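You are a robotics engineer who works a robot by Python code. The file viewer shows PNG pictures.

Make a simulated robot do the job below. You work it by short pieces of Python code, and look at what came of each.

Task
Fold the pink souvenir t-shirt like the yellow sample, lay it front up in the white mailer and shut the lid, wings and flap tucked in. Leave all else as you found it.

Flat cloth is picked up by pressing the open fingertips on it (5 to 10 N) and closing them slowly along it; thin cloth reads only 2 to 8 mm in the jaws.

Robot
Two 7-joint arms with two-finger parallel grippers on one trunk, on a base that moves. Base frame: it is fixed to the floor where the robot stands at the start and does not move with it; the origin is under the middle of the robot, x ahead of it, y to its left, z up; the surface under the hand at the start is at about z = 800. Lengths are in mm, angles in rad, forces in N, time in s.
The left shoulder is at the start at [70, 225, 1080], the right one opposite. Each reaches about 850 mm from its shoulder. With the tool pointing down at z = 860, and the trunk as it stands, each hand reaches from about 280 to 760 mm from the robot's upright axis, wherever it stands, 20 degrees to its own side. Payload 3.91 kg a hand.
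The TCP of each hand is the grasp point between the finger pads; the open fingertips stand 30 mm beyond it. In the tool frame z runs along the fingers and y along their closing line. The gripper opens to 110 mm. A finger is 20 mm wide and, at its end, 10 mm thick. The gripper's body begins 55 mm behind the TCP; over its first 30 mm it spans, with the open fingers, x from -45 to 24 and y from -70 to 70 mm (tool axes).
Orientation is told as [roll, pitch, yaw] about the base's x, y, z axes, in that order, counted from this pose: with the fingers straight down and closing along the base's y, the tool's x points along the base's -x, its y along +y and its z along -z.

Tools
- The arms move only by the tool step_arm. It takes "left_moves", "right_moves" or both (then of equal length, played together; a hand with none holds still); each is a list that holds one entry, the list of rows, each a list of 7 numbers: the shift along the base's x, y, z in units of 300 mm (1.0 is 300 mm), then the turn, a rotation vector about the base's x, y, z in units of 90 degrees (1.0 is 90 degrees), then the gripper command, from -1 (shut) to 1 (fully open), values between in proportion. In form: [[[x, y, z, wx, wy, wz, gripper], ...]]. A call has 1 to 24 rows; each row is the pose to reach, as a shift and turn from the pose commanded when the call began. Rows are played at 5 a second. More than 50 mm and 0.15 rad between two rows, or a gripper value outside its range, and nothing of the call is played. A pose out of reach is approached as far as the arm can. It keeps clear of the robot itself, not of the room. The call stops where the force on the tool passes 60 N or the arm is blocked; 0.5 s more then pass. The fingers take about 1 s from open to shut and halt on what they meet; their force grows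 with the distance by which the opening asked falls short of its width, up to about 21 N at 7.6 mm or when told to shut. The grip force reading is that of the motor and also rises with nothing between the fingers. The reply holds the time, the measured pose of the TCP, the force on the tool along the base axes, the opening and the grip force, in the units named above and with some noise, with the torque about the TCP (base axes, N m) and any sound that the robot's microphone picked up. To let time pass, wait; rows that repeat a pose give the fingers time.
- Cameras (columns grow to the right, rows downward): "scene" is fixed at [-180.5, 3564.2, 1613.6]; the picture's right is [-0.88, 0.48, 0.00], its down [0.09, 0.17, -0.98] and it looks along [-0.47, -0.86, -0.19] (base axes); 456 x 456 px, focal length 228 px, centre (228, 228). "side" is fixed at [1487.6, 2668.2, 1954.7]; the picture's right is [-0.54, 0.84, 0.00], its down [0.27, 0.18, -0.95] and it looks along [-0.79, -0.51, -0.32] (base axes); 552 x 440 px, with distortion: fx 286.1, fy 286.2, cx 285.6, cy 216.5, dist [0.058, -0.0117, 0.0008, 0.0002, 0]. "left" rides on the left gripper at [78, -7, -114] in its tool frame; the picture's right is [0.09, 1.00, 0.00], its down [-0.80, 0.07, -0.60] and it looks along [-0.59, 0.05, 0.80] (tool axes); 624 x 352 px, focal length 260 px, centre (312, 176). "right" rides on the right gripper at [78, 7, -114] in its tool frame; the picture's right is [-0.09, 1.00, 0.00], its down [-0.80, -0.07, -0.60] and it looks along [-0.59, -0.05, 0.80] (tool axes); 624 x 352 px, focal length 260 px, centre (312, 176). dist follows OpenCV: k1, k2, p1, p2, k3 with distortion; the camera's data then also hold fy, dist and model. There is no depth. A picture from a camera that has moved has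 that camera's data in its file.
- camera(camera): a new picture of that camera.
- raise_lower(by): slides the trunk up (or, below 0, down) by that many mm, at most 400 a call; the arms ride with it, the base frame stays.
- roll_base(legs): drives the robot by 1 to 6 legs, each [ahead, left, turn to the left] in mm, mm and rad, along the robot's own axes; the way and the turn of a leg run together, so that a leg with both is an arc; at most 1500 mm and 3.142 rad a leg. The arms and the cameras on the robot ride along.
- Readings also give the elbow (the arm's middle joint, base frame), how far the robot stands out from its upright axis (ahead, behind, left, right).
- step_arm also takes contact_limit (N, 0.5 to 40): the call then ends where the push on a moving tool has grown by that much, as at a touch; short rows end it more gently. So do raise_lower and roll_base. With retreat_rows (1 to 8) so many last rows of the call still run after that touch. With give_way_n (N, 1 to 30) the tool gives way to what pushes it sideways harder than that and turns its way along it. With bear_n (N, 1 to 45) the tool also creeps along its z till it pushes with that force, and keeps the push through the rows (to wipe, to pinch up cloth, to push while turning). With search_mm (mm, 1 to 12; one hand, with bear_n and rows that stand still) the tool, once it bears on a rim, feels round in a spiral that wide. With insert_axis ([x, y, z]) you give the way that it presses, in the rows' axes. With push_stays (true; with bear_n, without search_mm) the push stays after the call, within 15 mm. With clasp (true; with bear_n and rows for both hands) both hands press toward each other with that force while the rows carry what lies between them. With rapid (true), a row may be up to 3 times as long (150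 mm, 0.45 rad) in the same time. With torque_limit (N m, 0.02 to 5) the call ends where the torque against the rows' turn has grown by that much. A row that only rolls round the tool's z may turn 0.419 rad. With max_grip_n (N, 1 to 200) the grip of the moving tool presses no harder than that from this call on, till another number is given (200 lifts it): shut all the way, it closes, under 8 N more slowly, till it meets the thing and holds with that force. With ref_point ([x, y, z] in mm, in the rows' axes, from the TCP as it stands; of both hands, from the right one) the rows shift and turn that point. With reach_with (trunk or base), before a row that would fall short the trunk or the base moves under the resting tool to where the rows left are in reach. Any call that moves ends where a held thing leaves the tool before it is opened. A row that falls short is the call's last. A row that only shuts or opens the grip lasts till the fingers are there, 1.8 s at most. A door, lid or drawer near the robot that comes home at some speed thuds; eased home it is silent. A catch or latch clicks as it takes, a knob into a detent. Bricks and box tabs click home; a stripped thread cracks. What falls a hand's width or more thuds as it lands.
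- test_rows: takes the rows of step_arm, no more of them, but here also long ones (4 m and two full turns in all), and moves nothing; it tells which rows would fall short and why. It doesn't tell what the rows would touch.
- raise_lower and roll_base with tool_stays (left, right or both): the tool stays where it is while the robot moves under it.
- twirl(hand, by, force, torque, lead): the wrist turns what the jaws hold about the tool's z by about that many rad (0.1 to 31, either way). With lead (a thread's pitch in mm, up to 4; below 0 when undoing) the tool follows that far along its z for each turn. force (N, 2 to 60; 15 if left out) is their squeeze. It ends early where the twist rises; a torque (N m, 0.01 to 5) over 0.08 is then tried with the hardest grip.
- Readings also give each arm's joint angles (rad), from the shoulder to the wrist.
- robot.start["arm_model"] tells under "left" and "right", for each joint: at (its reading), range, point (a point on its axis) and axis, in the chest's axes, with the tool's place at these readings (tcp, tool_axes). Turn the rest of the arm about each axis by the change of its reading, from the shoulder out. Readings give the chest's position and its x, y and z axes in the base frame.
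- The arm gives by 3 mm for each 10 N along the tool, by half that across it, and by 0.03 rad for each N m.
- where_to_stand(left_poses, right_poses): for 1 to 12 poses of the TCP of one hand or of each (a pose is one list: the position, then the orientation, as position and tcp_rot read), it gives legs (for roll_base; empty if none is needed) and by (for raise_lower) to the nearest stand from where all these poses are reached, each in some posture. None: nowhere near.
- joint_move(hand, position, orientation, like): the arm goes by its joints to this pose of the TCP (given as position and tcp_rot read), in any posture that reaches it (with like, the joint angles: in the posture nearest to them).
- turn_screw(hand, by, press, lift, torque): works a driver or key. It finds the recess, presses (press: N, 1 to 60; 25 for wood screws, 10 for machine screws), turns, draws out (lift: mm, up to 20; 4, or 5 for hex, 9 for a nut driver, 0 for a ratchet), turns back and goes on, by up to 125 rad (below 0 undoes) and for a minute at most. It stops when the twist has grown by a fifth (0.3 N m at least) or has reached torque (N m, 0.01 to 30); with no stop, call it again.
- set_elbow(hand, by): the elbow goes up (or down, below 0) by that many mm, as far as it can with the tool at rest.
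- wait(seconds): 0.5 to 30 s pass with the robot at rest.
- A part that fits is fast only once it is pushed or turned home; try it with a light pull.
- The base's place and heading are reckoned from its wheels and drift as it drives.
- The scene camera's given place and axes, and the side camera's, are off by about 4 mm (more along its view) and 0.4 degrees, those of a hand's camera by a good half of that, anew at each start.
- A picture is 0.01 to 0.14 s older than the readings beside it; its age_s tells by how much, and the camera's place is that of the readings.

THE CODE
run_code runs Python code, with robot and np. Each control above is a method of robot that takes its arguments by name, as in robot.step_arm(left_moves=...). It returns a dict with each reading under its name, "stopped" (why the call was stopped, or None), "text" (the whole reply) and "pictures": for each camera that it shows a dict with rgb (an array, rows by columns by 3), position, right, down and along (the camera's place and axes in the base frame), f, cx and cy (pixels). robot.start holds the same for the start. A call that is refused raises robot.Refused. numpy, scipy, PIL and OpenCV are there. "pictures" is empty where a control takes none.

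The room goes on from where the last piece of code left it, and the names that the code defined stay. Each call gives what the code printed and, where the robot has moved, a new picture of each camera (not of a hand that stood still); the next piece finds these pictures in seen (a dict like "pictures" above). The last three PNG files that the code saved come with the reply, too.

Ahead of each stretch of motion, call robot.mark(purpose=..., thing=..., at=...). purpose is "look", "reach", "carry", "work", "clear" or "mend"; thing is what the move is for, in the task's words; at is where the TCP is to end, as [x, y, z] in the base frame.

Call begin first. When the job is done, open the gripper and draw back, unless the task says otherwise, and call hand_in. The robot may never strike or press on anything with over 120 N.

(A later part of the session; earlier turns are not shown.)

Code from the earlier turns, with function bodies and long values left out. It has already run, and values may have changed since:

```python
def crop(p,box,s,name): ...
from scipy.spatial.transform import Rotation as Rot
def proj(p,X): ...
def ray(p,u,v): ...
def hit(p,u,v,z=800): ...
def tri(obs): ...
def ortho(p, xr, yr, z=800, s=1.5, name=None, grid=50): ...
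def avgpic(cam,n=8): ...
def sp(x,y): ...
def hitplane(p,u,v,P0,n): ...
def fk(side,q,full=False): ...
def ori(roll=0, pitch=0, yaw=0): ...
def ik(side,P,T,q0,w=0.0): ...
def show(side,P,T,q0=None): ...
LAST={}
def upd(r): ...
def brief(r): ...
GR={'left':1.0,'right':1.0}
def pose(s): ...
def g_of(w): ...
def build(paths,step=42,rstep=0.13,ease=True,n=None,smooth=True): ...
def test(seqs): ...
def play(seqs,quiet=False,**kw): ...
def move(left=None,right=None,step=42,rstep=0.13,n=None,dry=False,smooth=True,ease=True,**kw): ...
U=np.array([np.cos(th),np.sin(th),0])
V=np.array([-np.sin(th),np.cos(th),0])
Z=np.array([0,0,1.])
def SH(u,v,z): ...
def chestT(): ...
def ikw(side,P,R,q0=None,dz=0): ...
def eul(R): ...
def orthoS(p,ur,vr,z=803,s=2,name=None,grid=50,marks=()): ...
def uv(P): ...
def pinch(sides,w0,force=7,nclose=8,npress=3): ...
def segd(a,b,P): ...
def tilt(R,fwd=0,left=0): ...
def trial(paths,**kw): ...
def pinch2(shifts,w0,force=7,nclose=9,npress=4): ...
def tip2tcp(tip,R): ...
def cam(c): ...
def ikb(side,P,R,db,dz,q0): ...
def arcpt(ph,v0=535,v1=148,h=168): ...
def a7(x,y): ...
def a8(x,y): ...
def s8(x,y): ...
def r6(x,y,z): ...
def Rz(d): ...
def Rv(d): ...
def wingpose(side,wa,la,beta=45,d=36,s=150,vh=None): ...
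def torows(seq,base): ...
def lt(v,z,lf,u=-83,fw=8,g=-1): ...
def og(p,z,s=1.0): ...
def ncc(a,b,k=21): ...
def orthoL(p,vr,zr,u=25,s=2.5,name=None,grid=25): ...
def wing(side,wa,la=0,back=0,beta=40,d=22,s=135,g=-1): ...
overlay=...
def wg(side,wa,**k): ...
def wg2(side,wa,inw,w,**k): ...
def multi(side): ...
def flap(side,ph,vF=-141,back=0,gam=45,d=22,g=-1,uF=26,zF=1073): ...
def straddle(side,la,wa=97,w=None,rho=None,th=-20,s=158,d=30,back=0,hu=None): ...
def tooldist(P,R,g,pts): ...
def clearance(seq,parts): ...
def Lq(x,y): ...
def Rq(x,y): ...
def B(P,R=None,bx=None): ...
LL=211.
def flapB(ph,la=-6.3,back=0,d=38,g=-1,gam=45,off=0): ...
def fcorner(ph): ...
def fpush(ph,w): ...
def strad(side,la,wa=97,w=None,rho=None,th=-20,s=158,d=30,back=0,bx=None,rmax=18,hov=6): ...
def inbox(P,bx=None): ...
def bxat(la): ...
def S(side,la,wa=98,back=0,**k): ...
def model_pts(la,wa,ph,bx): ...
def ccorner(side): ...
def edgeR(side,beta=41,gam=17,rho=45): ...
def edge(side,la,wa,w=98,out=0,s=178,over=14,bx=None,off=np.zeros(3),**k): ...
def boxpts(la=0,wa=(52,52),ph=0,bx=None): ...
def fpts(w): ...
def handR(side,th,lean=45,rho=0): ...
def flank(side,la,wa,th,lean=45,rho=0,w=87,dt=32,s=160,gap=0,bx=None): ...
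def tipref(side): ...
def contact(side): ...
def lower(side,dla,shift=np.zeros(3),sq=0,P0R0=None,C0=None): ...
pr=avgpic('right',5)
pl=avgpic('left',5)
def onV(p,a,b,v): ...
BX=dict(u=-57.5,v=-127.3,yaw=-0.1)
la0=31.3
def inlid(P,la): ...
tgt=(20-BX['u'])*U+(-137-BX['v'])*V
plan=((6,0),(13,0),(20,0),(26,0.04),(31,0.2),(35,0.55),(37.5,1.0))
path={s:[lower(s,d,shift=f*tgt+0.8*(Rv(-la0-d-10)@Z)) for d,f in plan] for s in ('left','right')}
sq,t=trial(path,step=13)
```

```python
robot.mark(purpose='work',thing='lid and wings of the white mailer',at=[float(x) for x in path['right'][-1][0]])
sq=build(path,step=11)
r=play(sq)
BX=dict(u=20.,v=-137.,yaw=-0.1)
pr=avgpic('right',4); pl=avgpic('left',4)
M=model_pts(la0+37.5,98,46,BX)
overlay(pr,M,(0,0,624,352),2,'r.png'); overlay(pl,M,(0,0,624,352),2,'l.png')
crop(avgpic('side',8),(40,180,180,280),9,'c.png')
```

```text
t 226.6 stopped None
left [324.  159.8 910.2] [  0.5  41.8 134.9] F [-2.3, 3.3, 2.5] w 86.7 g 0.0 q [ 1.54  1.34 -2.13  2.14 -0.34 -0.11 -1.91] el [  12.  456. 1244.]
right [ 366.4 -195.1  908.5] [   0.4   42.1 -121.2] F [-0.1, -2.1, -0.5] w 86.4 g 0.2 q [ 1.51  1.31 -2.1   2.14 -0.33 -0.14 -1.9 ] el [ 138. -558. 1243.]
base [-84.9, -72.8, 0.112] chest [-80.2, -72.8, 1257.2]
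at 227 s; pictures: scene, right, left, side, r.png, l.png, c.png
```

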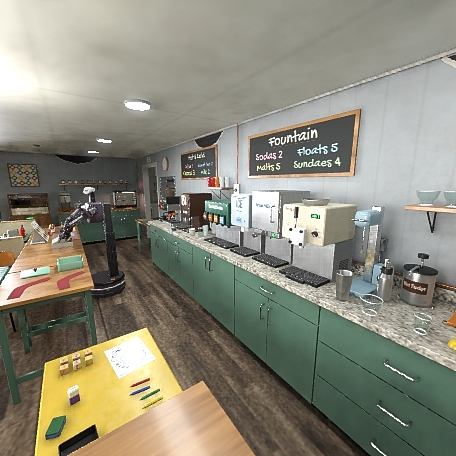

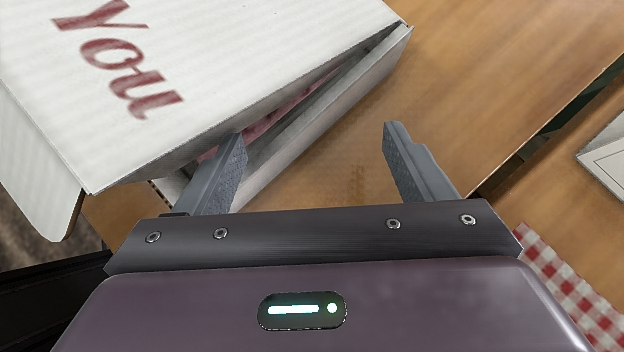

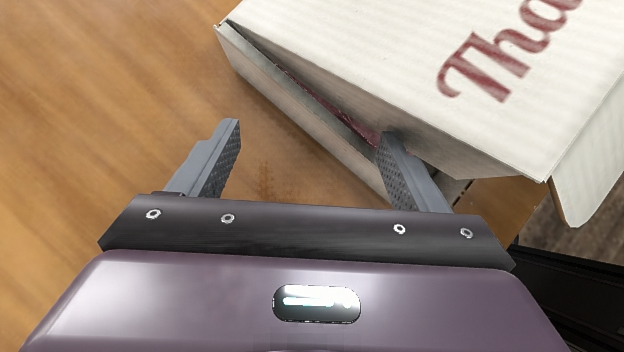

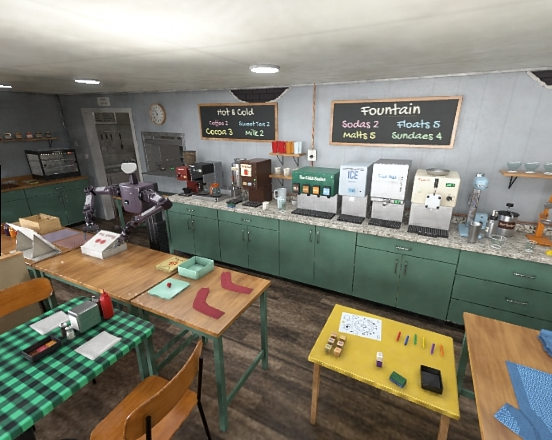

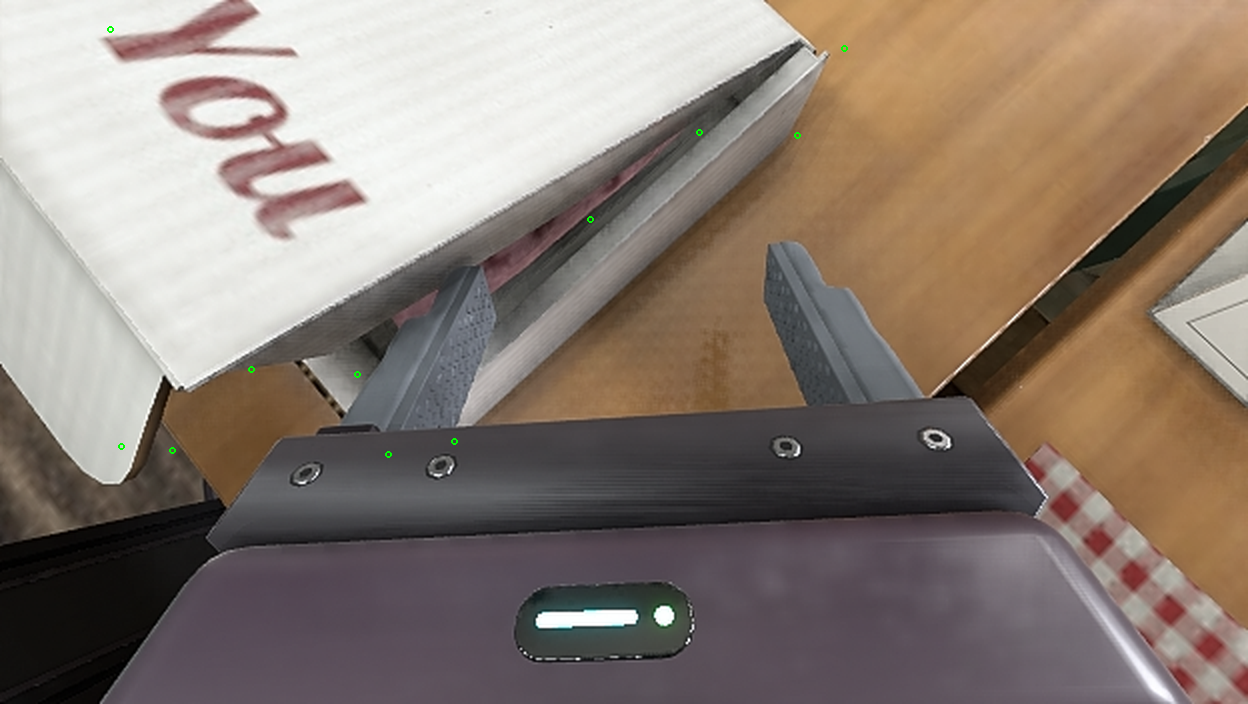

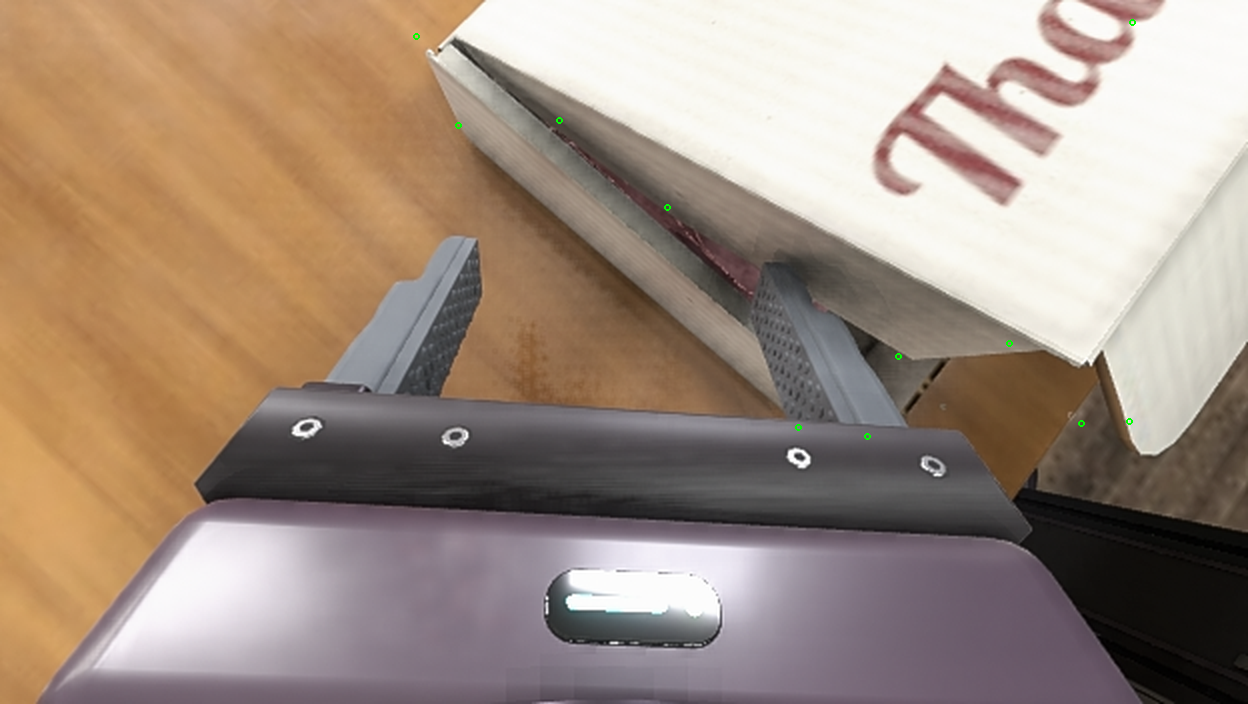

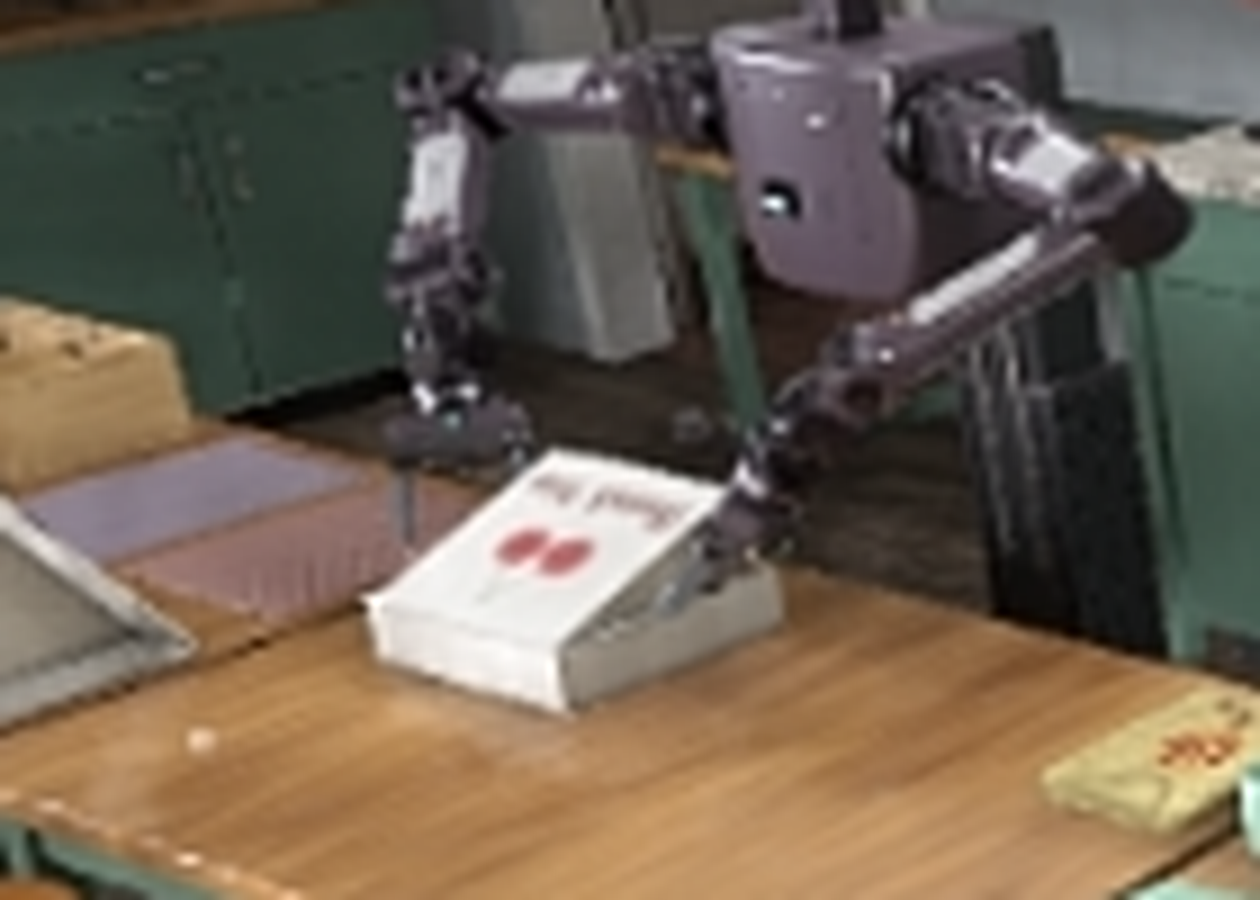

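```python
crop(pr,(70,0,430,230),3.4,'r.png'); crop(pl,(200,0,580,230),3.2,'l.png')
print('R wall',inbox(hit(pr,827/2,55/2,864)),'bot',inbox(hit(pr,787/2,137/2,800)),'L wall',inbox(hit(pl,428/2,53/2,864)),'bot',inbox(hit(pl,463/2,138/2,800)))
print('R wall2',inbox(hit(pr,482/2,378/2,864)),'L wall2',inbox(hit(pl,770/2,372/2,864)))
print('front wall',inbox(hit(pr,343/2,417/2,864)),inbox(hit(pl,908/2,412/2,864)))
for n,(a,b) in dict(lidc=(187,388),hinge=(803,41),flap=(110,482)).items(): print('R',n,inbox(onV(pr,a/2,b/2,-132.5 if n!='flap' else -112)))
for n,(a,b) in dict(lidc=(1083,364),hinge=(455,39),flap=(1150,455)).items(): print('L',n,inbox(onV(pl,a/2,b/2,132.5 if n!='flap' else 112)))
for s in ('left','right'): print(s,inbox(contact(s)),LAST[s+'_contact_force'])
```

```text
R wall [  -7.6 -142.9    2. ] bot [  -4.1 -142.2  -62. ] L wall [ -8.8 147.3   2. ] bot [ -6.  148.3 -62. ]
R wall2 [-177.  -147.1    2. ] L wall2 [-177.7  151.7    2. ]
front wall [-223.1 -124.2    2. ] [-225.   128.8    2. ]
R lidc [-202.  -132.5   87.8]
R hinge [  -8.7 -132.5    0.2]
R flap [-261.  -112.    47.1]
L lidc [-203.8  132.5   88.5]
L hinge [ -3.9 132.5  -9.8]
L flap [-260.   112.    50.4]
left [-157.1  129.8   33.2] [-2.3, 3.3, 2.5]
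right [-155.9 -122.8   31.1] [-0.1, -2.1, -0.5]
at 227 s; pictures: r.png, l.png
```

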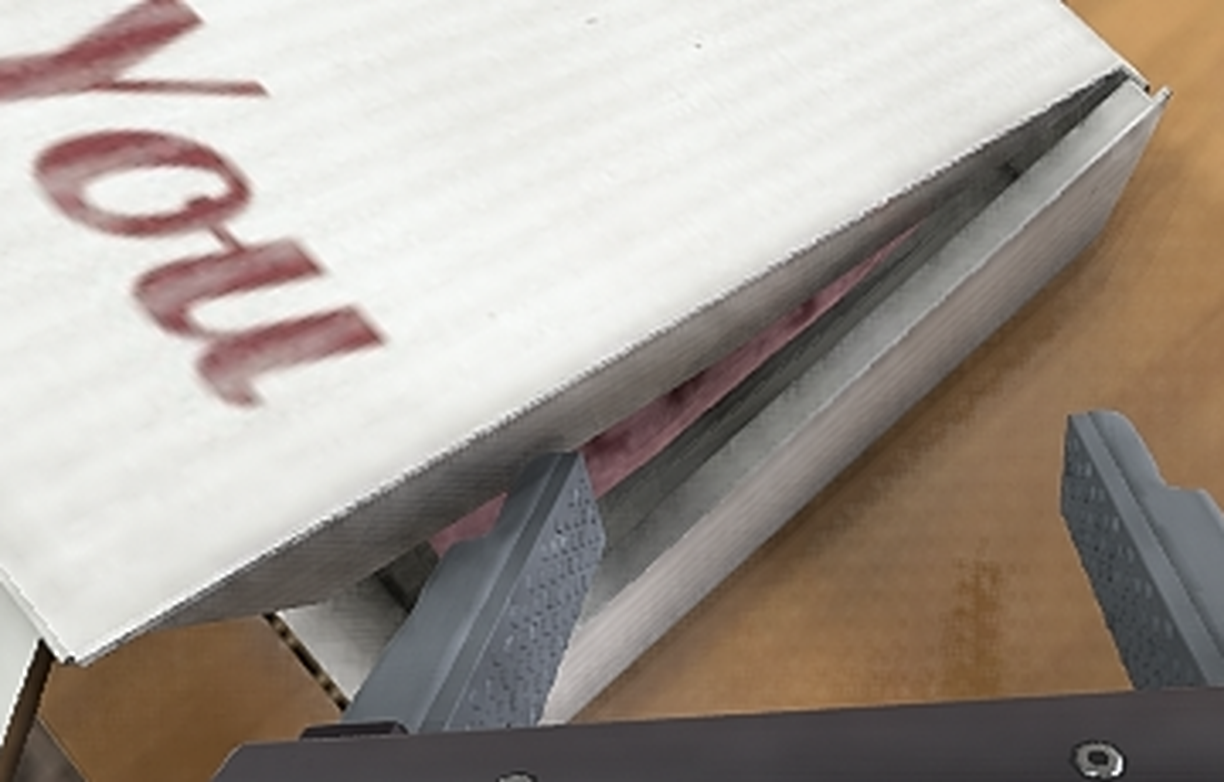

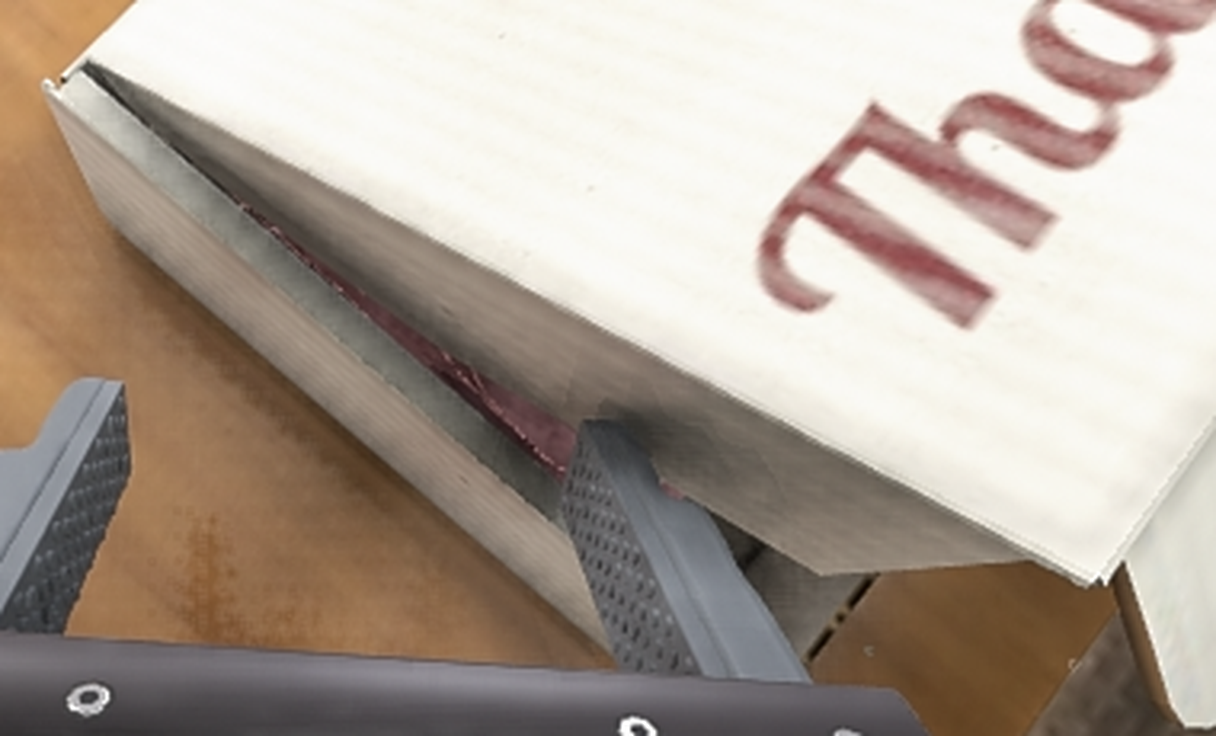

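```python
BX=dict(u=13.5,v=-134.5,yaw=0.0); la=66.3
def hull(R,c,w):
    x,y,z=R.T; F=fpts(w); return F[:,0:1]*x+F[:,1:2]*c+F[:,2:3]*z, 9.5*x+(-w/2-4)*c+29*z
wR=86.4
en=Rv(-la)@Rz(-106)@U
P0,R0=pose('right'); ref0,c0=tipref('right'); F0,r0=hull(R0,c0,wR); h0=((P0+F0)@en).min()
def yawR(f,th1=-12,rho1=24,sq=0.7):
    th=38+(th1-38)*f; rho=rho1*np.clip(f*1.25,0,1)
    R,c=handR('right',th,42,rho); F,r=hull(R,c,wR)
    P=ref0+3.5*f*U-r; P=P+en*(h0-sq*min(1,3*f)-((P+F)@en).min())
    return (P,R,GR['right']),c
for th1,rho1 in ((-12,20),(-12,24),(-8,22),(-16,24)):
    (P,R,g),c=yawR(1,th1,rho1); x,y,z=R.T
    q,er,m,_=ikw('right',P,R,np.array(LAST['right_joint angles']))
    print(th1,rho1,'keeper',[inlid(P+30*z+c*wR/2+a*x,la) for a in (-10,10)],q.round(2),round(m,2))
for f in np.linspace(0,1,8):
    e,c=yawR(f); print(round(f,2),inbox(e[0]),{k:v.replace('@0','') for k,v in clearance([e],boxpts(la,(97,106),46)).items() if k!='wingL'})
# flap pose
def flapR(ca,lean=35):
    a,l=np.radians([ca,lean]); c=np.cos(a)*U+np.sin(a)*Z; z=np.cos(l)*(np.sin(a)*U-np.cos(a)*Z)-np.sin(l)*V
    y=-c; return np.stack([np.cross(y,z),y,z],1),c
WF=27
def flapF(la,ph,ca,d=30,gap=0,lean=35,w=WF,v=0,bx=None):
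    """rear finger on the flap's outer face, front finger past its free edge"""
    R,c=flapR(ca,lean); x,y,z=R.T
    ed=Rv(-la-ph)@Z; n=Rv(-la-ph)@U
    F=fpts(w); F=F[:,0:1]*x-F[:,1:2]*c+F[:,2:3]*z; ref=-9.5*x+c*w/2+30*z; F=F-ref
    C=2*Z+Rv(-la)@(LL*Z)+ed*d+n*(1.5+gap-(F@n).min())+v*V
    return (*B(C-ref,R,bx),g_of(w))
for lean in (25,35,45):
  q=np.array(LAST['left_joint angles'])
  for l,ph,ca in ((66.3,46,37),(67,66,57),(70,104,57),(81,104,57)):
    e=flapF(l,ph,ca,lean=lean); q,er,m,pts=ikw('left',e[0],e[1],q)
    print(lean,l,ph,uv(e[0]),e[1][:,0].round(2),q.round(2),round(er,1),round(m,2),{k:v.replace('@0','') for k,v in clearance([e],boxpts(l,(88,88),ph)).items() if k not in('wingR','wingL')})
```

```text
-12 20 keeper [array([ 11.4, -98.7,  65.5]), array([ 19.1, -86.4,  79.4])] [ 1.58  0.87 -2.01  1.66 -0.7   0.57 -2.8 ] 0.2
-12 24 keeper [array([ 14.4, -94.5,  69.1]), array([ 21.3, -82.9,  83.9])] [ 1.59  0.87 -2.02  1.67 -0.69  0.57 -2.86] 0.14
-8 22 keeper [array([  13.8, -102.5,   65.5]), array([ 21.4, -89.9,  79. ])] [ 1.55  0.92 -1.98  1.7  -0.69  0.51 -2.79] 0.22
-16 24 keeper [array([ 13.4, -88.8,  71.4]), array([ 19.9, -78. ,  86.9])] [ 1.63  0.82 -2.09  1.64 -0.67  0.63 -2.89] 0.11
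0.0 [-125.5 -177.4   46.3] {'lid': 'f17 b25', 'flap': 'f28 b28', 'wingR': 'f1 b28', 'walls': 'f16 b71'}
0.14 [-117.  -171.4   49. ] {'lid': 'f18 b28', 'flap': 'f33 b31', 'wingR': 'f1 b30', 'walls': 'f16 b78'}
0.29 [-109.7 -164.1   51.6] {'lid': 'f17 b32', 'flap': 'f37 b36', 'wingR': 'f1 b34', 'walls': 'f16 b84'}
0.43 [-103.8 -156.7   54.1] {'lid': 'f16 b37', 'flap': 'f43 b41', 'wingR': 'f1 b38', 'walls': 'f16 b88'}
0.57 [ -99.6 -149.5   56.3] {'lid': 'f11 b44', 'flap': 'f48 b48', 'wingR': 'f2 b44', 'walls': 'f16 b92'}
0.71 [ -97.  -141.8   58.5] {'lid': 'f15 b50', 'flap': 'f53 b56', 'wingR': 'f2 b50', 'walls': 'f16 b94'}
0.86 [ -95.6 -134.9   59.8] {'lid': 'f15 b54', 'flap': 'f58 b63', 'wingR': 'f2 b55', 'walls': 'f16 b91'}
1.0 [ -94.6 -129.3   59.7] {'lid': 'f14 b56', 'flap': 'f61 b69', 'wingR': 'f2 b57', 'walls': 'f16 b85'}
25 66.3 46 [-237.6 -130.4  955.6] [-0.15 -0.93  0.34] [ 1.37  0.72 -1.97  2.5  -0.59 -1.1  -2.12] 0.0 0.02 {'lid': 'f24 b75', 'flap': 'f-1 b58', 'walls': 'f63 b125'}
25 67 66 [-237.2 -130.4  932.8] [-0.24 -0.94  0.23] [ 1.51  0.15 -2.32  2.36 -1.02 -1.61 -1.3 ] 0.0 0.15 {'lid': 'f23 b75', 'flap': 'f-1 b58', 'walls': 'f38 b96'}
25 70 104 [-225.8 -130.4  912.5] [-0.24 -0.94  0.23] [ 1.56  0.02 -2.41  2.28 -1.02 -1.57 -1.15] 0.0 0.15 {'lid': 'f15 b56', 'flap': 'f1 b53', 'walls': 'f15 b76'}
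25 81 104 [-231.8 -130.4  872.3] [-0.24 -0.94  0.23] [ 1.48 -0.09 -2.52  2.16 -1.04 -1.61 -1.03] 0.0 0.05 {'lid': 'f13 b52', 'flap': 'f0 b49', 'walls': 'f6 b59'}
35 66.3 46 [-236.9 -125.1  954.7] [-0.25 -0.85  0.46] [ 1.08  1.03 -1.96  2.51  0.05 -0.83 -2.95] 0.0 0.0 {'lid': 'f24 b62', 'flap': 'f-1 b45', 'walls': 'f63 b112'}
35 67 66 [-236.2 -125.1  932.1] [-0.38 -0.87  0.31] [ 1.57  0.57 -2.57  2.42  0.59 -0.99 -3.  ] 42.3 0.0 {'lid': 'f23 b62', 'flap': 'f-1 b45', 'walls': 'f38 b83'}
35 70 104 [-225.  -125.1  911.8] [-0.38 -0.87  0.31] [ 1.52  0.56 -2.57  2.34  0.61 -0.94 -3.  ] 41.6 0.0 {'lid': 'f15 b43', 'flap': 'f1 b41', 'walls': 'f15 b63'}
35 81 104 [-230.9 -125.1  871.6] [-0.38 -0.87  0.31] [ 1.41  0.52 -2.57  2.22  0.64 -0.9  -3.  ] 47.9 0.0 {'lid': 'f12 b39', 'flap': 'f0 b37', 'walls': 'f6 b46'}
45 66.3 46 [-235.6 -120.   953. ] [-0.34 -0.75  0.56] [ 1.27  1.1  -2.2   2.47  0.18 -0.51 -3.  ] 0.0 0.0 {'lid': 'f24 b48', 'flap': 'f-1 b31', 'walls': 'f63 b98'}
45 67 66 [-234.5 -120.   931. ] [-0.51 -0.77  0.39] [ 1.58  0.76 -2.57  2.39  0.48 -0.63 -3.  ] 48.4 0.0 {'lid': 'f23 b48', 'flap': 'f-1 b31', 'walls': 'f38 b69'}
45 70 104 [-223.4 -120.   910.7] [-0.51 -0.77  0.39] [ 1.52  0.73 -2.57  2.3   0.53 -0.58 -3.  ] 47.3 0.0 {'lid': 'f14 b29', 'flap': 'f1 b27', 'walls': 'f15 b49'}
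45 81 104 [-229.3 -120.   870.5] [-0.51 -0.77  0.39] [ 1.4   0.67 -2.57  2.17  0.59 -0.53 -3.  ] 53.0 0.0 {'lid': 'f12 b25', 'flap': 'f0 b23', 'walls': 'f6 b32'}
at 227 s; pictures: none, as the robot has not moved
```

```python
def forkR(rho,lean=35,th=0): return handR('right',th,lean,rho)
def fork(rho,lean=35,w=87,zt=-15,v=-25,u=1.5,up=0,bx=None):
    """rear finger's pad edge behind the back wall, front fingertip over the lid"""
    R,c=forkR(rho,lean); x,y,z=R.T
    C=u*U+v*V+(zt+up)*Z
    return (*B(C-(30*z+c*w/2-10*x),R,bx),g_of(w))
BXF=dict(u=24.,v=-134.5,yaw=0.)
for lean in (30,35,42):
  for rho,l in ((-50,66.3),(-55,66.3),(-58,66.3),(-35,80),(-38,80),(-20,90)):
    print(lean,rho,l,{k:v.replace('@0','') for k,v in clearance([fork(rho,lean)],boxpts(l,(88,88),100)).items() if k in('lid','walls')},end=' | ')
  print()
qL=np.array(LAST['left_joint angles']); qR=np.array(LAST['right_joint angles'])
for back,dz in ((0,0),(0,80),(0,160),(60,0),(60,80),(110,0),(110,-60)):
  out=[]
  for lean in (20,30,40):
    q=qL.copy(); ms=[]
    for l,ph,ca in ((66.3,46,37),(67,66,55),(70,104,55),(81,104,55)):
        e=flapF(l,ph,ca,lean=lean,bx=BXF); q,er,m,pts=ikw('left',e[0]+back*U,e[1],q,dz); ms.append(m if er<1 else -er)
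    out.append((lean,np.round(ms,2).tolist(),q.round(1).tolist()))
  q=qR.copy(); ms=[]
  for rho in (-55,-36):
    e=fork(rho,bx=BXF); q,er,m,pts=ikw('right',e[0]+back*U,e[1],q,dz); ms.append(m if er<1 else -er)
  print(back,dz,'R',np.round(ms,2),q.round(2)); [print('     L',o) for o in out]
```

```text
30 -50 66.3 {'lid': 'f-4 b29', 'walls': 'f77 b47'} | 30 -55 66.3 {'lid': 'f-1 b28', 'walls': 'f76 b47'} | 30 -58 66.3 {'lid': 'f1 b27', 'walls': 'f75 b48'} | 30 -35 80 {'lid': 'f-2 b35', 'walls': 'f80 b46'} | 30 -38 80 {'lid': 'f-0 b34', 'walls': 'f80 b46'} | 30 -20 90 {'lid': 'f0 b38', 'walls': 'f84 b51'} | 
35 -50 66.3 {'lid': 'f-0 b23', 'walls': 'f70 b38'} | 35 -55 66.3 {'lid': 'f1 b22', 'walls': 'f69 b39'} | 35 -58 66.3 {'lid': 'f1 b21', 'walls': 'f69 b40'} | 35 -35 80 {'lid': 'f0 b28', 'walls': 'f74 b38'} | 35 -38 80 {'lid': 'f2 b27', 'walls': 'f73 b38'} | 35 -20 90 {'lid': 'f1 b31', 'walls': 'f78 b43'} | 
42 -50 66.3 {'lid': 'f1 b13', 'walls': 'f61 b27'} | 42 -55 66.3 {'lid': 'f1 b12', 'walls': 'f60 b28'} | 42 -58 66.3 {'lid': 'f1 b11', 'walls': 'f59 b29'} | 42 -35 80 {'lid': 'f1 b17', 'walls': 'f64 b27'} | 42 -38 80 {'lid': 'f1 b17', 'walls': 'f64 b27'} | 42 -20 90 {'lid': 'f2 b22', 'walls': 'f68 b33'} | 
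0 0 R [0.58 0.6 ] [ 1.32  0.48 -1.66  1.33 -0.87  0.25 -1.66]
     L (20, [0.09, 0.17, 0.24, 0.16], [1.5, 0.0, -2.4, 2.2, -1.0, -1.5, -1.2])
     L (30, [0.02, -29.86, -29.26, -35.54], [1.4, 0.5, -2.6, 2.2, 0.7, -1.0, -3.0])
     L (40, [0.01, -36.88, -35.97, -41.86], [1.4, 0.6, -2.6, 2.2, 0.6, -0.7, -3.0])
0 80 R [0.62 0.66] [ 1.16  0.39 -1.64  1.12 -0.81  0.24 -1.83]
     L (20, [0.21, 0.1, 0.0, -7.34], [1.2, -0.2, -2.6, 1.8, -1.5, -1.6, -0.6])
     L (30, [0.03, -38.63, -35.92, -38.22], [1.2, 0.4, -2.6, 1.9, 0.8, -0.9, -3.0])
     L (40, [0.0, -44.67, -41.14, -42.03], [1.2, 0.5, -2.6, 1.9, 0.8, -0.5, -3.0])
0 160 R [0.57 0.63] [ 1.04  0.23 -1.7   0.79 -0.72  0.33 -1.96]
     L (20, [0.03, -31.62, -27.12, -25.45], [0.9, 0.2, -2.6, 1.6, 0.9, -1.0, -3.0])
     L (30, [0.0, -39.27, -33.85, -30.48], [0.9, 0.3, -2.6, 1.6, 0.9, -0.7, -3.0])
     L (40, [0.0, -42.11, -34.78, -27.81], [0.9, 0.4, -2.6, 1.5, 1.0, -0.4, -3.0])
60 0 R [0.57 0.6 ] [ 1.38  0.3  -1.75  0.97 -0.87  0.44 -1.74]
     L (20, [0.2, 0.16, 0.04, -3.59], [1.7, -0.2, -2.6, 2.1, -0.8, -1.3, -1.1])
     L (30, [0.16, -10.63, -9.63, -15.4], [1.4, 0.5, -2.6, 2.1, 0.7, -0.9, -3.0])
     L (40, [0.18, -16.4, -14.86, -19.96], [1.4, 0.6, -2.6, 2.1, 0.7, -0.6, -3.0])
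60 80 R [0.49 0.57] [ 1.24  0.16 -1.8   0.7  -0.78  0.5  -1.85]
     L (20, [0.34, -10.53, -7.82, -10.21], [1.2, 0.3, -2.6, 1.8, 0.8, -1.1, -3.0])
     L (30, [0.21, -18.28, -14.99, -16.58], [1.2, 0.4, -2.6, 1.8, 0.8, -0.8, -3.0])
     L (40, [0.05, -22.42, -18.09, -18.09], [1.2, 0.5, -2.6, 1.8, 0.8, -0.5, -3.0])
110 0 R [0.4  0.47] [ 1.43  0.06 -2.01  0.57 -0.74  0.76 -1.68]
     L (20, [0.32, 0.06, 0.03, 0.0], [1.5, 0.3, -2.6, 2.0, 0.5, -1.1, -2.7])
     L (30, [0.29, 0.0, 0.0, 0.0], [1.4, 0.5, -2.5, 2.0, 0.7, -0.8, -3.0])
     L (40, [0.31, 0.0, 0.0, 0.0], [1.4, 0.6, -2.6, 1.9, 0.7, -0.5, -3.0])
110 -60 R [0.46 0.54] [ 1.54  0.14 -1.92  0.72 -0.86  0.71 -1.69]
     L (20, [0.25, 0.2, 0.26, 0.06], [1.8, 0.3, -2.5, 2.2, 0.0, -1.1, -2.2])
     L (30, [0.21, 0.11, 0.08, 0.0], [1.5, 0.7, -2.4, 2.2, 0.5, -0.8, -3.0])
     L (40, [0.22, 0.0, 0.0, 0.0], [1.5, 0.7, -2.5, 2.1, 0.6, -0.5, -3.0])
at 227 s; pictures: none, as the robot has not moved
```

```python
def yawR2(th,rho,f,sq=0.7):
    R,c=handR('right',th,42,rho); F,r=hull(R,c,wR)
    P=ref0+3.5*f*U-r; P=P+en*(h0-sq*min(1,3*f)-((P+F)@en).min())
    x,y,z=R.T
    return (P,R,GR['right']),inlid(P+30*z+c*wR/2-10*x,la),inlid(P+30*z+c*wR/2+10*x,la)
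pl_=[]
for th,rho in ((28,6),(18,13),(8,18),(-2,18),(-10,15),(-15,10)):
    e,k1,k2=yawR2(th,rho,(38-th)/53); pl_.append(e); print(th,rho,k1,k2,clearance([e],boxpts(la,(97,106),46))['lid'])
sq,t=trial({'right':pl_},step=12,rstep=0.10); print(len(sq['right']),t)
PLh,RLh=pose('left')
for lean in (15,20,25):
    pth=[(PLh+25*V+10*Z,RLh,GR['left']),flapF(66.3,46,33,gap=25,lean=lean),flapF(66.3,46,33,lean=lean),flapF(67,60,45,lean=lean,bx=BXF),flapF(70,104,45,lean=lean,bx=BXF),flapF(81,104,45,lean=lean,bx=BXF)]
    print(lean,trial({'left':pth})[1])
```

```text
28 6 [  -6.9 -175.1   70.8] [   7.3 -161.    71.4] f18@0 b29@0
18 13 [   4.7 -152.1   63.6] [  16.7 -137.    68.7] f16@0 b36@0
8 18 [  11.1 -131.4   61.8] [  21.1 -116.5   70.7] f12@0 b45@0
-2 18 [  11.  -116.    61.6] [  20.  -102.    72.9] f12@0 b52@0
-10 15 [   7.6 -107.1   61.2] [ 16.4 -93.9  73.3] f8@0 b55@0
-15 10 [   2.5 -105.2   59.1] [ 11.7 -91.9  71. ] f3@0 b56@0
13 every row is in reach
15 left hand would fall short: row 10, 11 (row 10: the arm would meet the robot's body; short by 10.0 mm and 0.052 rad; another posture of the arm reaches the last pose; with reach_with the robot looks for a place from which the rows are in reach)
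20 every row is in reach
25 left hand would fall short: row 7, 13 (row 7: joint 4, 5 at its end (1 is at the shoulder); short by 11.0 mm and 0.035 rad; another posture of the arm reaches the last pose; with reach_with the robot looks for a place from which the rows are in reach)
at 227 s; pictures: scene, side
```

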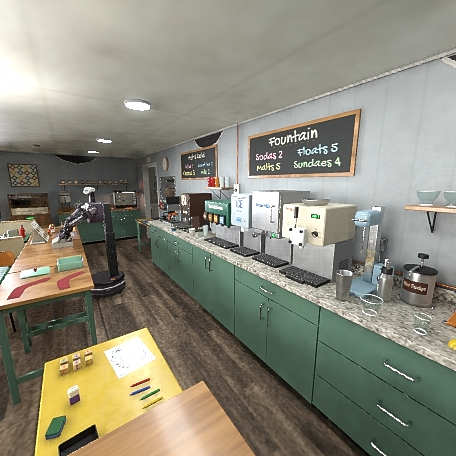

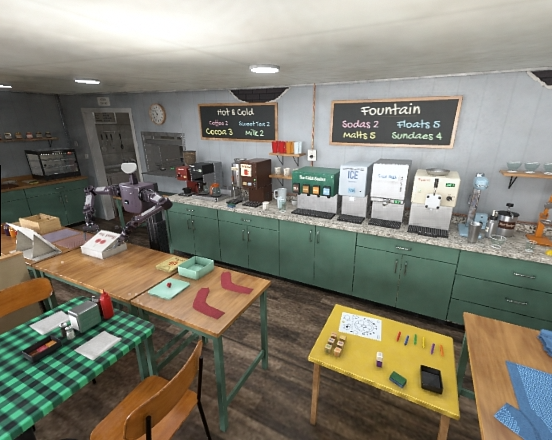

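```python
robot.mark(purpose='work',thing='lid of the white mailer',at=[float(x) for x in pl_[-1][0]])
r=play(sq)
pr=avgpic('right',4); pl=avgpic('left',4)
M=model_pts(la,98,46,BX)
overlay(pr,M,(0,0,624,352),2,'r.png'); overlay(pl,M,(0,0,624,352),2,'l.png')
crop(avgpic('side',8),(40,180,180,280),9,'c.png')
```

```text
t 229.7 stopped None
left [324.2 160.  909.9] [  0.4  41.8 135. ] F [-0.1, 2.2, 1.5] w 86.1 g 0.1 q [ 1.54  1.35 -2.13  2.15 -0.34 -0.11 -1.91] el [  12.  456. 1244.]
right [ 397.  -148.6  914.1] [  9.2  41.  -54.6] F [1.6, -3.0, 2.2] w 86.9 g 0.8 q [ 1.63  0.84 -2.11  1.63 -0.65  0.63 -2.66] el [ 250. -473. 1262.]
base [-84.9, -72.8, 0.112] chest [-81.0, -72.7, 1257.0]
at 230 s; pictures: scene, right, side, r.png, l.png, c.png
```

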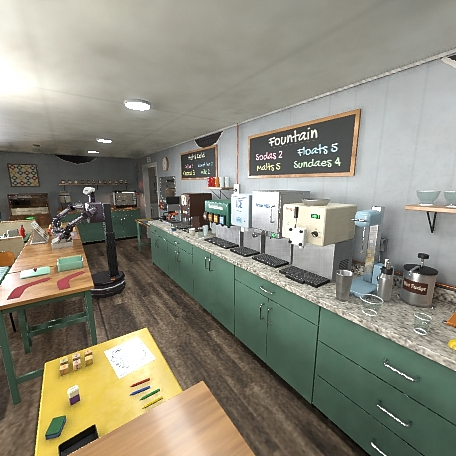

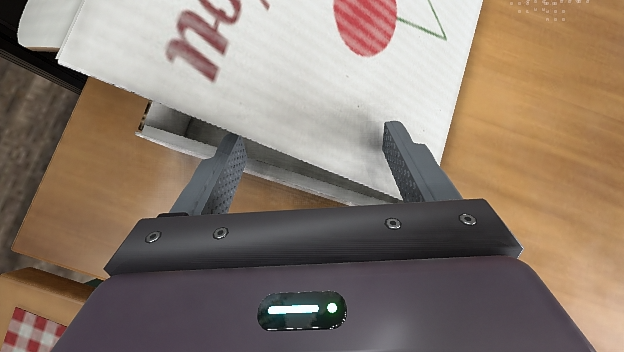

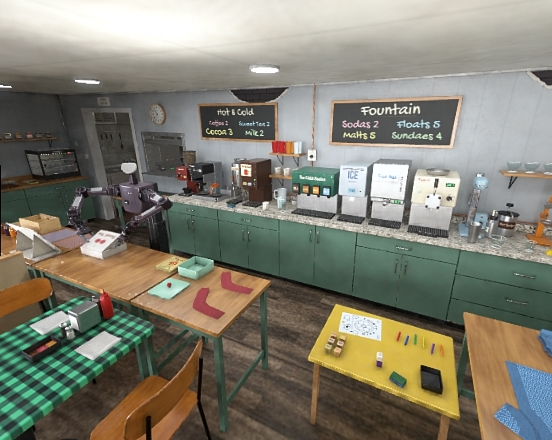

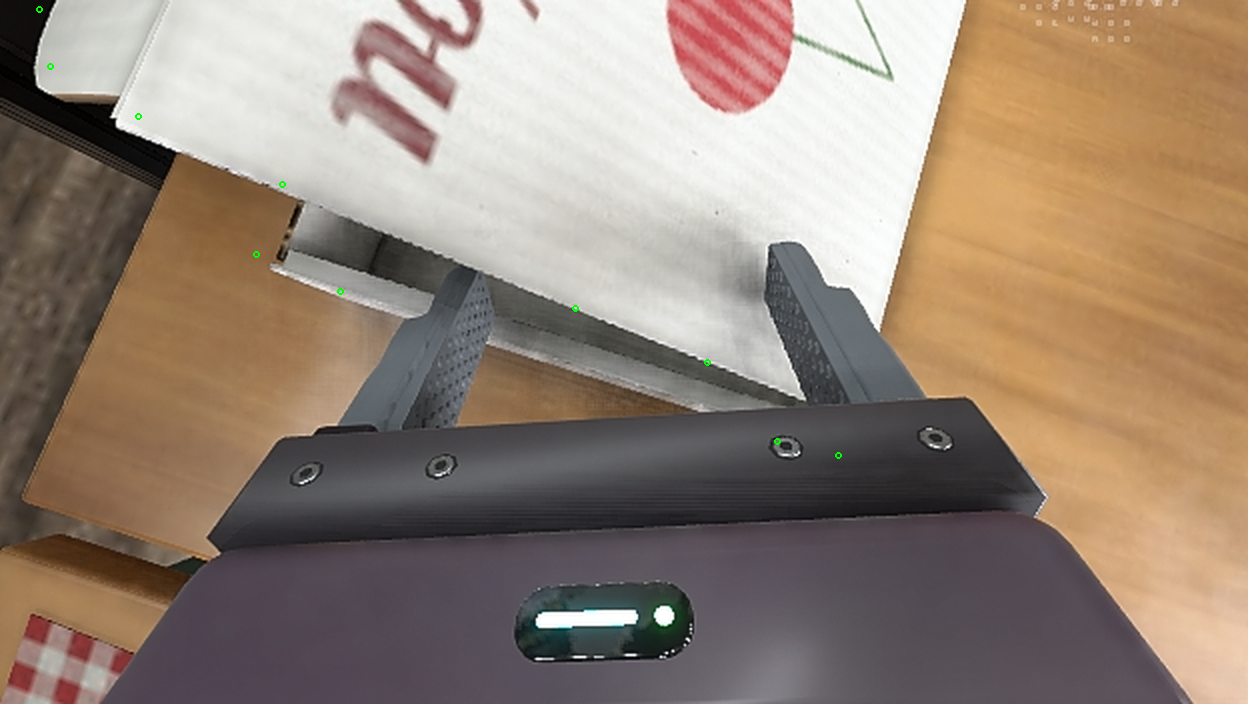

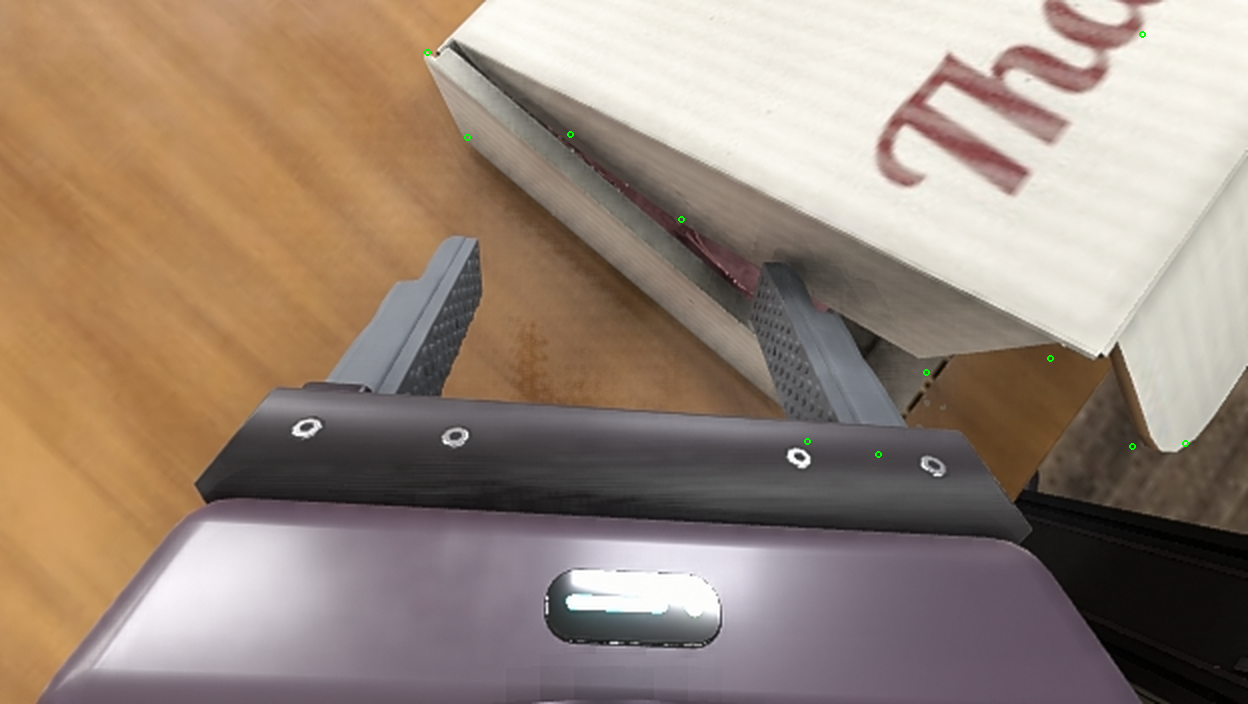

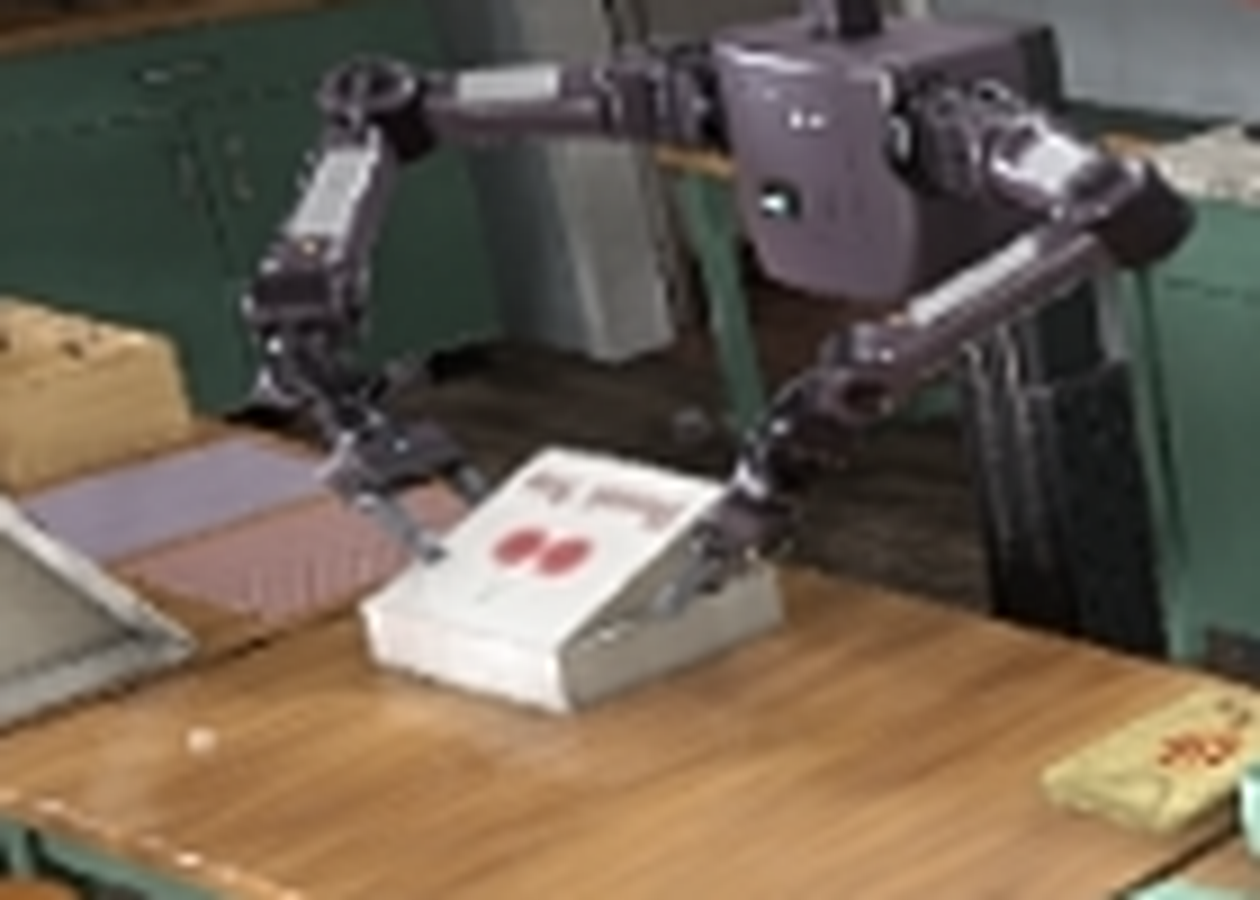

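```python
print('R front corner',inbox(hit(pr,271/2,267/2,864)),'R wall',inbox(hit(pr,700/2,410/2,864)),'hinge line',inbox(hit(pr,882/2,330/2,865)),inbox(hit(pr,966/2,2/2,865)))
print('L wall',inbox(hit(pl,424/2,56/2,864)),'bot',inbox(hit(pl,460/2,140/2,800)),'front',inbox(hit(pl,908/2,414/2,864)))
print('lid corners',inbox(onV(pr,114/2,121/2,-134)),inbox(onV(pl,1101/2,356/2,131)))
P,R=pose('right'); c=R[:,1]; K=P+30*R[:,2]+c*LAST['right_width']/2-10*R[:,0]; print('keeper',inbox(K),c.round(2))
for back,dz in ((0,0),(0,-50),(0,-100),(50,0),(50,-50),(80,-40),(100,-60)):
  o=[]
  for lean in (14,20,26,32):
    sh=back*U-dz*Z
    pth=[(PLh+25*V+10*Z,RLh,GR['left']),flapF(66.3,46,33,gap=25,lean=lean),flapF(66.3,46,33,lean=lean),flapF(67,60,45,lean=lean,bx=BXF),flapF(70,104,45,lean=lean,bx=BXF),flapF(81,104,45,lean=lean,bx=BXF)]
    pth=[(e[0]+sh,e[1],e[2]) for e in pth]
    t=trial({'left':pth})[1]; o.append('ok' if 'short' not in t else t[t.find('(')+1:t.find(';')][:46])
  print(back,dz,o)
```

```text
R front corner [-212.4 -147.5    2. ] R wall [ -53.9 -146.     2. ] hinge line [  1.1 -96.2   3. ] [-2.9 41.5  3. ]
L wall [ -1.5 147.3   2. ] bot [  1.6 148.3 -62. ] front [-218.1  127.2    2. ]
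lid corners [-197.1 -134.    84.7] [-194.2  131.    94.2]
keeper [ -51.6 -105.7   28.4] [0.87 0.49 0.12]
0 0 ["row 10: the arm would meet the robot's body", 'ok', 'row 7: joint 4, 5 at its end (1 is at the shou', 'row 7: joint 4, 5 at its end (1 is at the shou']
0 -50 ['row 6: joint 4, 5 at its end (1 is at the shou', 'row 6: joint 4, 5 at its end (1 is at the shou', 'row 6: joint 4, 5 at its end (1 is at the shou', 'row 6: joint 4, 5 at its end (1 is at the shou']
0 -100 ['row 7: joint 4, 5 at its end (1 is at the shou', 'row 7: joint 4, 5 at its end (1 is at the shou', 'row 7: joint 4, 5 at its end (1 is at the shou', 'row 7: joint 4, 5 at its end (1 is at the shou']
50 0 ['ok', 'ok', 'ok', 'ok']
50 -50 ['ok', 'ok', 'ok', 'ok']
80 -40 ['ok', 'ok', 'ok', 'ok']
100 -60 ['ok', 'ok', 'ok', 'ok']
at 230 s; pictures: scene, side
```

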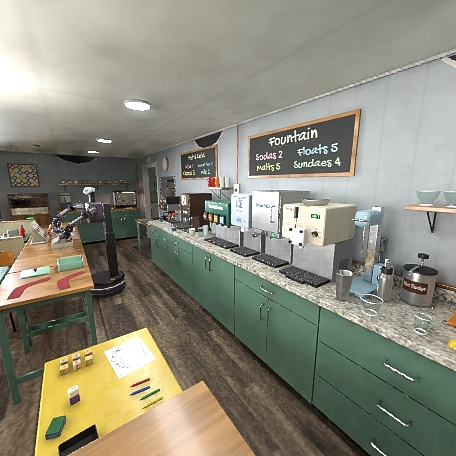

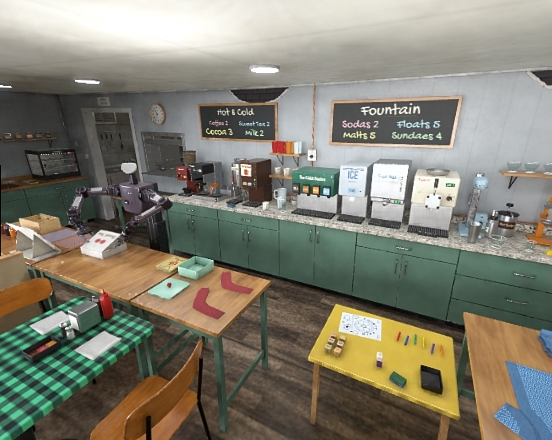

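```python
P,R=pose('right'); gR=GR['right']
def pivot(a,dz): Q=Rz(-a); return (K+Q@(P-K)+dz*Z,Q@R,gR)
cf=lambda e: e[0]+30*e[1][:,2]-e[1][:,1]*43.4+10*e[1][:,0]
print(inbox(cf(pivot(0,0))),inbox(cf(pivot(10,-3))))
PLh,RLh=pose('left')
path={'right':[pivot(3,-0.6),pivot(6,-1.6),pivot(10,-3),pivot(10,-3),pivot(10,-3),pivot(10,-3)],
      'left':[(PLh+2.5*V,RLh,GR['left']),(PLh+5*V-1*Z,RLh,GR['left']),(PLh+9*V-1*Z,RLh,GR['left']),(PLh+18*V+4*Z,RLh,GR['left']),(PLh+28*V+16*Z-4*U,RLh,GR['left']),(PLh+32*V+28*Z-8*U,RLh,GR['left'])]}
if inbox(cf(pivot(10,-3)))[1]<inbox(cf(pivot(0,0)))[1]:
    robot.mark(purpose='clear',thing='wings of the white mailer',at=[float(x) for x in path['left'][-1][0]])
    r=play(path)
    pr=avgpic('right',4); pl=avgpic('left',4)
    BX=dict(u=14.5,v=-133.7,yaw=1.2); M=model_pts(68,87,46,BX)
    overlay(pr,M,(0,0,624,352),2,'r.png'); overlay(pl,M,(0,0,624,352),2,'l.png')
```

```text
[-138.5 -125.5   31.1] [-140.6 -110.1   28.1]
at 230 s; pictures: none, as the robot has not moved
```

```python
def pivot(a,dz): Q=Rz(a); return (K+Q@(P-K)+dz*Z,Q@R,gR)
print(inbox(cf(pivot(0,0))),inbox(cf(pivot(10,-3))),clearance([pivot(10,-3)],boxpts(68,(87,87),46)))
path['right']=[pivot(3,-0.6),pivot(6,-1.6),pivot(10,-3),pivot(10,-3),pivot(10,-3),pivot(10,-3)]
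if inbox(cf(pivot(10,-3)))[1]<inbox(cf(pivot(0,0)))[1]:
    robot.mark(purpose='clear',thing='wings of the white mailer',at=[float(x) for x in path['left'][-1][0]])
    r=play(path)
    pr=avgpic('right',4); pl=avgpic('left',4)
    BX=dict(u=14.5,v=-133.7,yaw=1.2); M=model_pts(68,87,46,BX)
    overlay(pr,M,(0,0,624,352),2,'r.png'); overlay(pl,M,(0,0,624,352),2,'l.png')
```

```text
[-138.5 -125.5   31.1] [-133.7 -140.3   28.1] {'lid': 'f4@0 b70@0', 'flap': 'f74@0 b92@0', 'wingL': 'f221@0 b272@0', 'wingR': 'f8@0 b71@0', 'walls': 'f16@0 b71@0'}
t 231.6 stopped None
left [313.8 189.6 937.1] [  0.3  41.8 135.1] F [-0.6, 0.1, 0.6] w 86.5 g 0.0 q [ 1.59  1.49 -2.08  2.19 -0.46 -0.04 -1.94] el [ -31.  461. 1248.]
right [ 404.5 -151.3  914. ] [  9.5  41.1 -44.5] F [1.4, -2.0, 3.6] w 86.6 g 0.3 q [ 1.67  0.73 -2.17  1.5  -0.7   0.78 -2.82] el [ 263. -446. 1267.]
base [-84.9, -72.8, 0.112] chest [-81.2, -72.6, 1257.0]
at 232 s; pictures: scene, right, left, side, r.png, l.png
```

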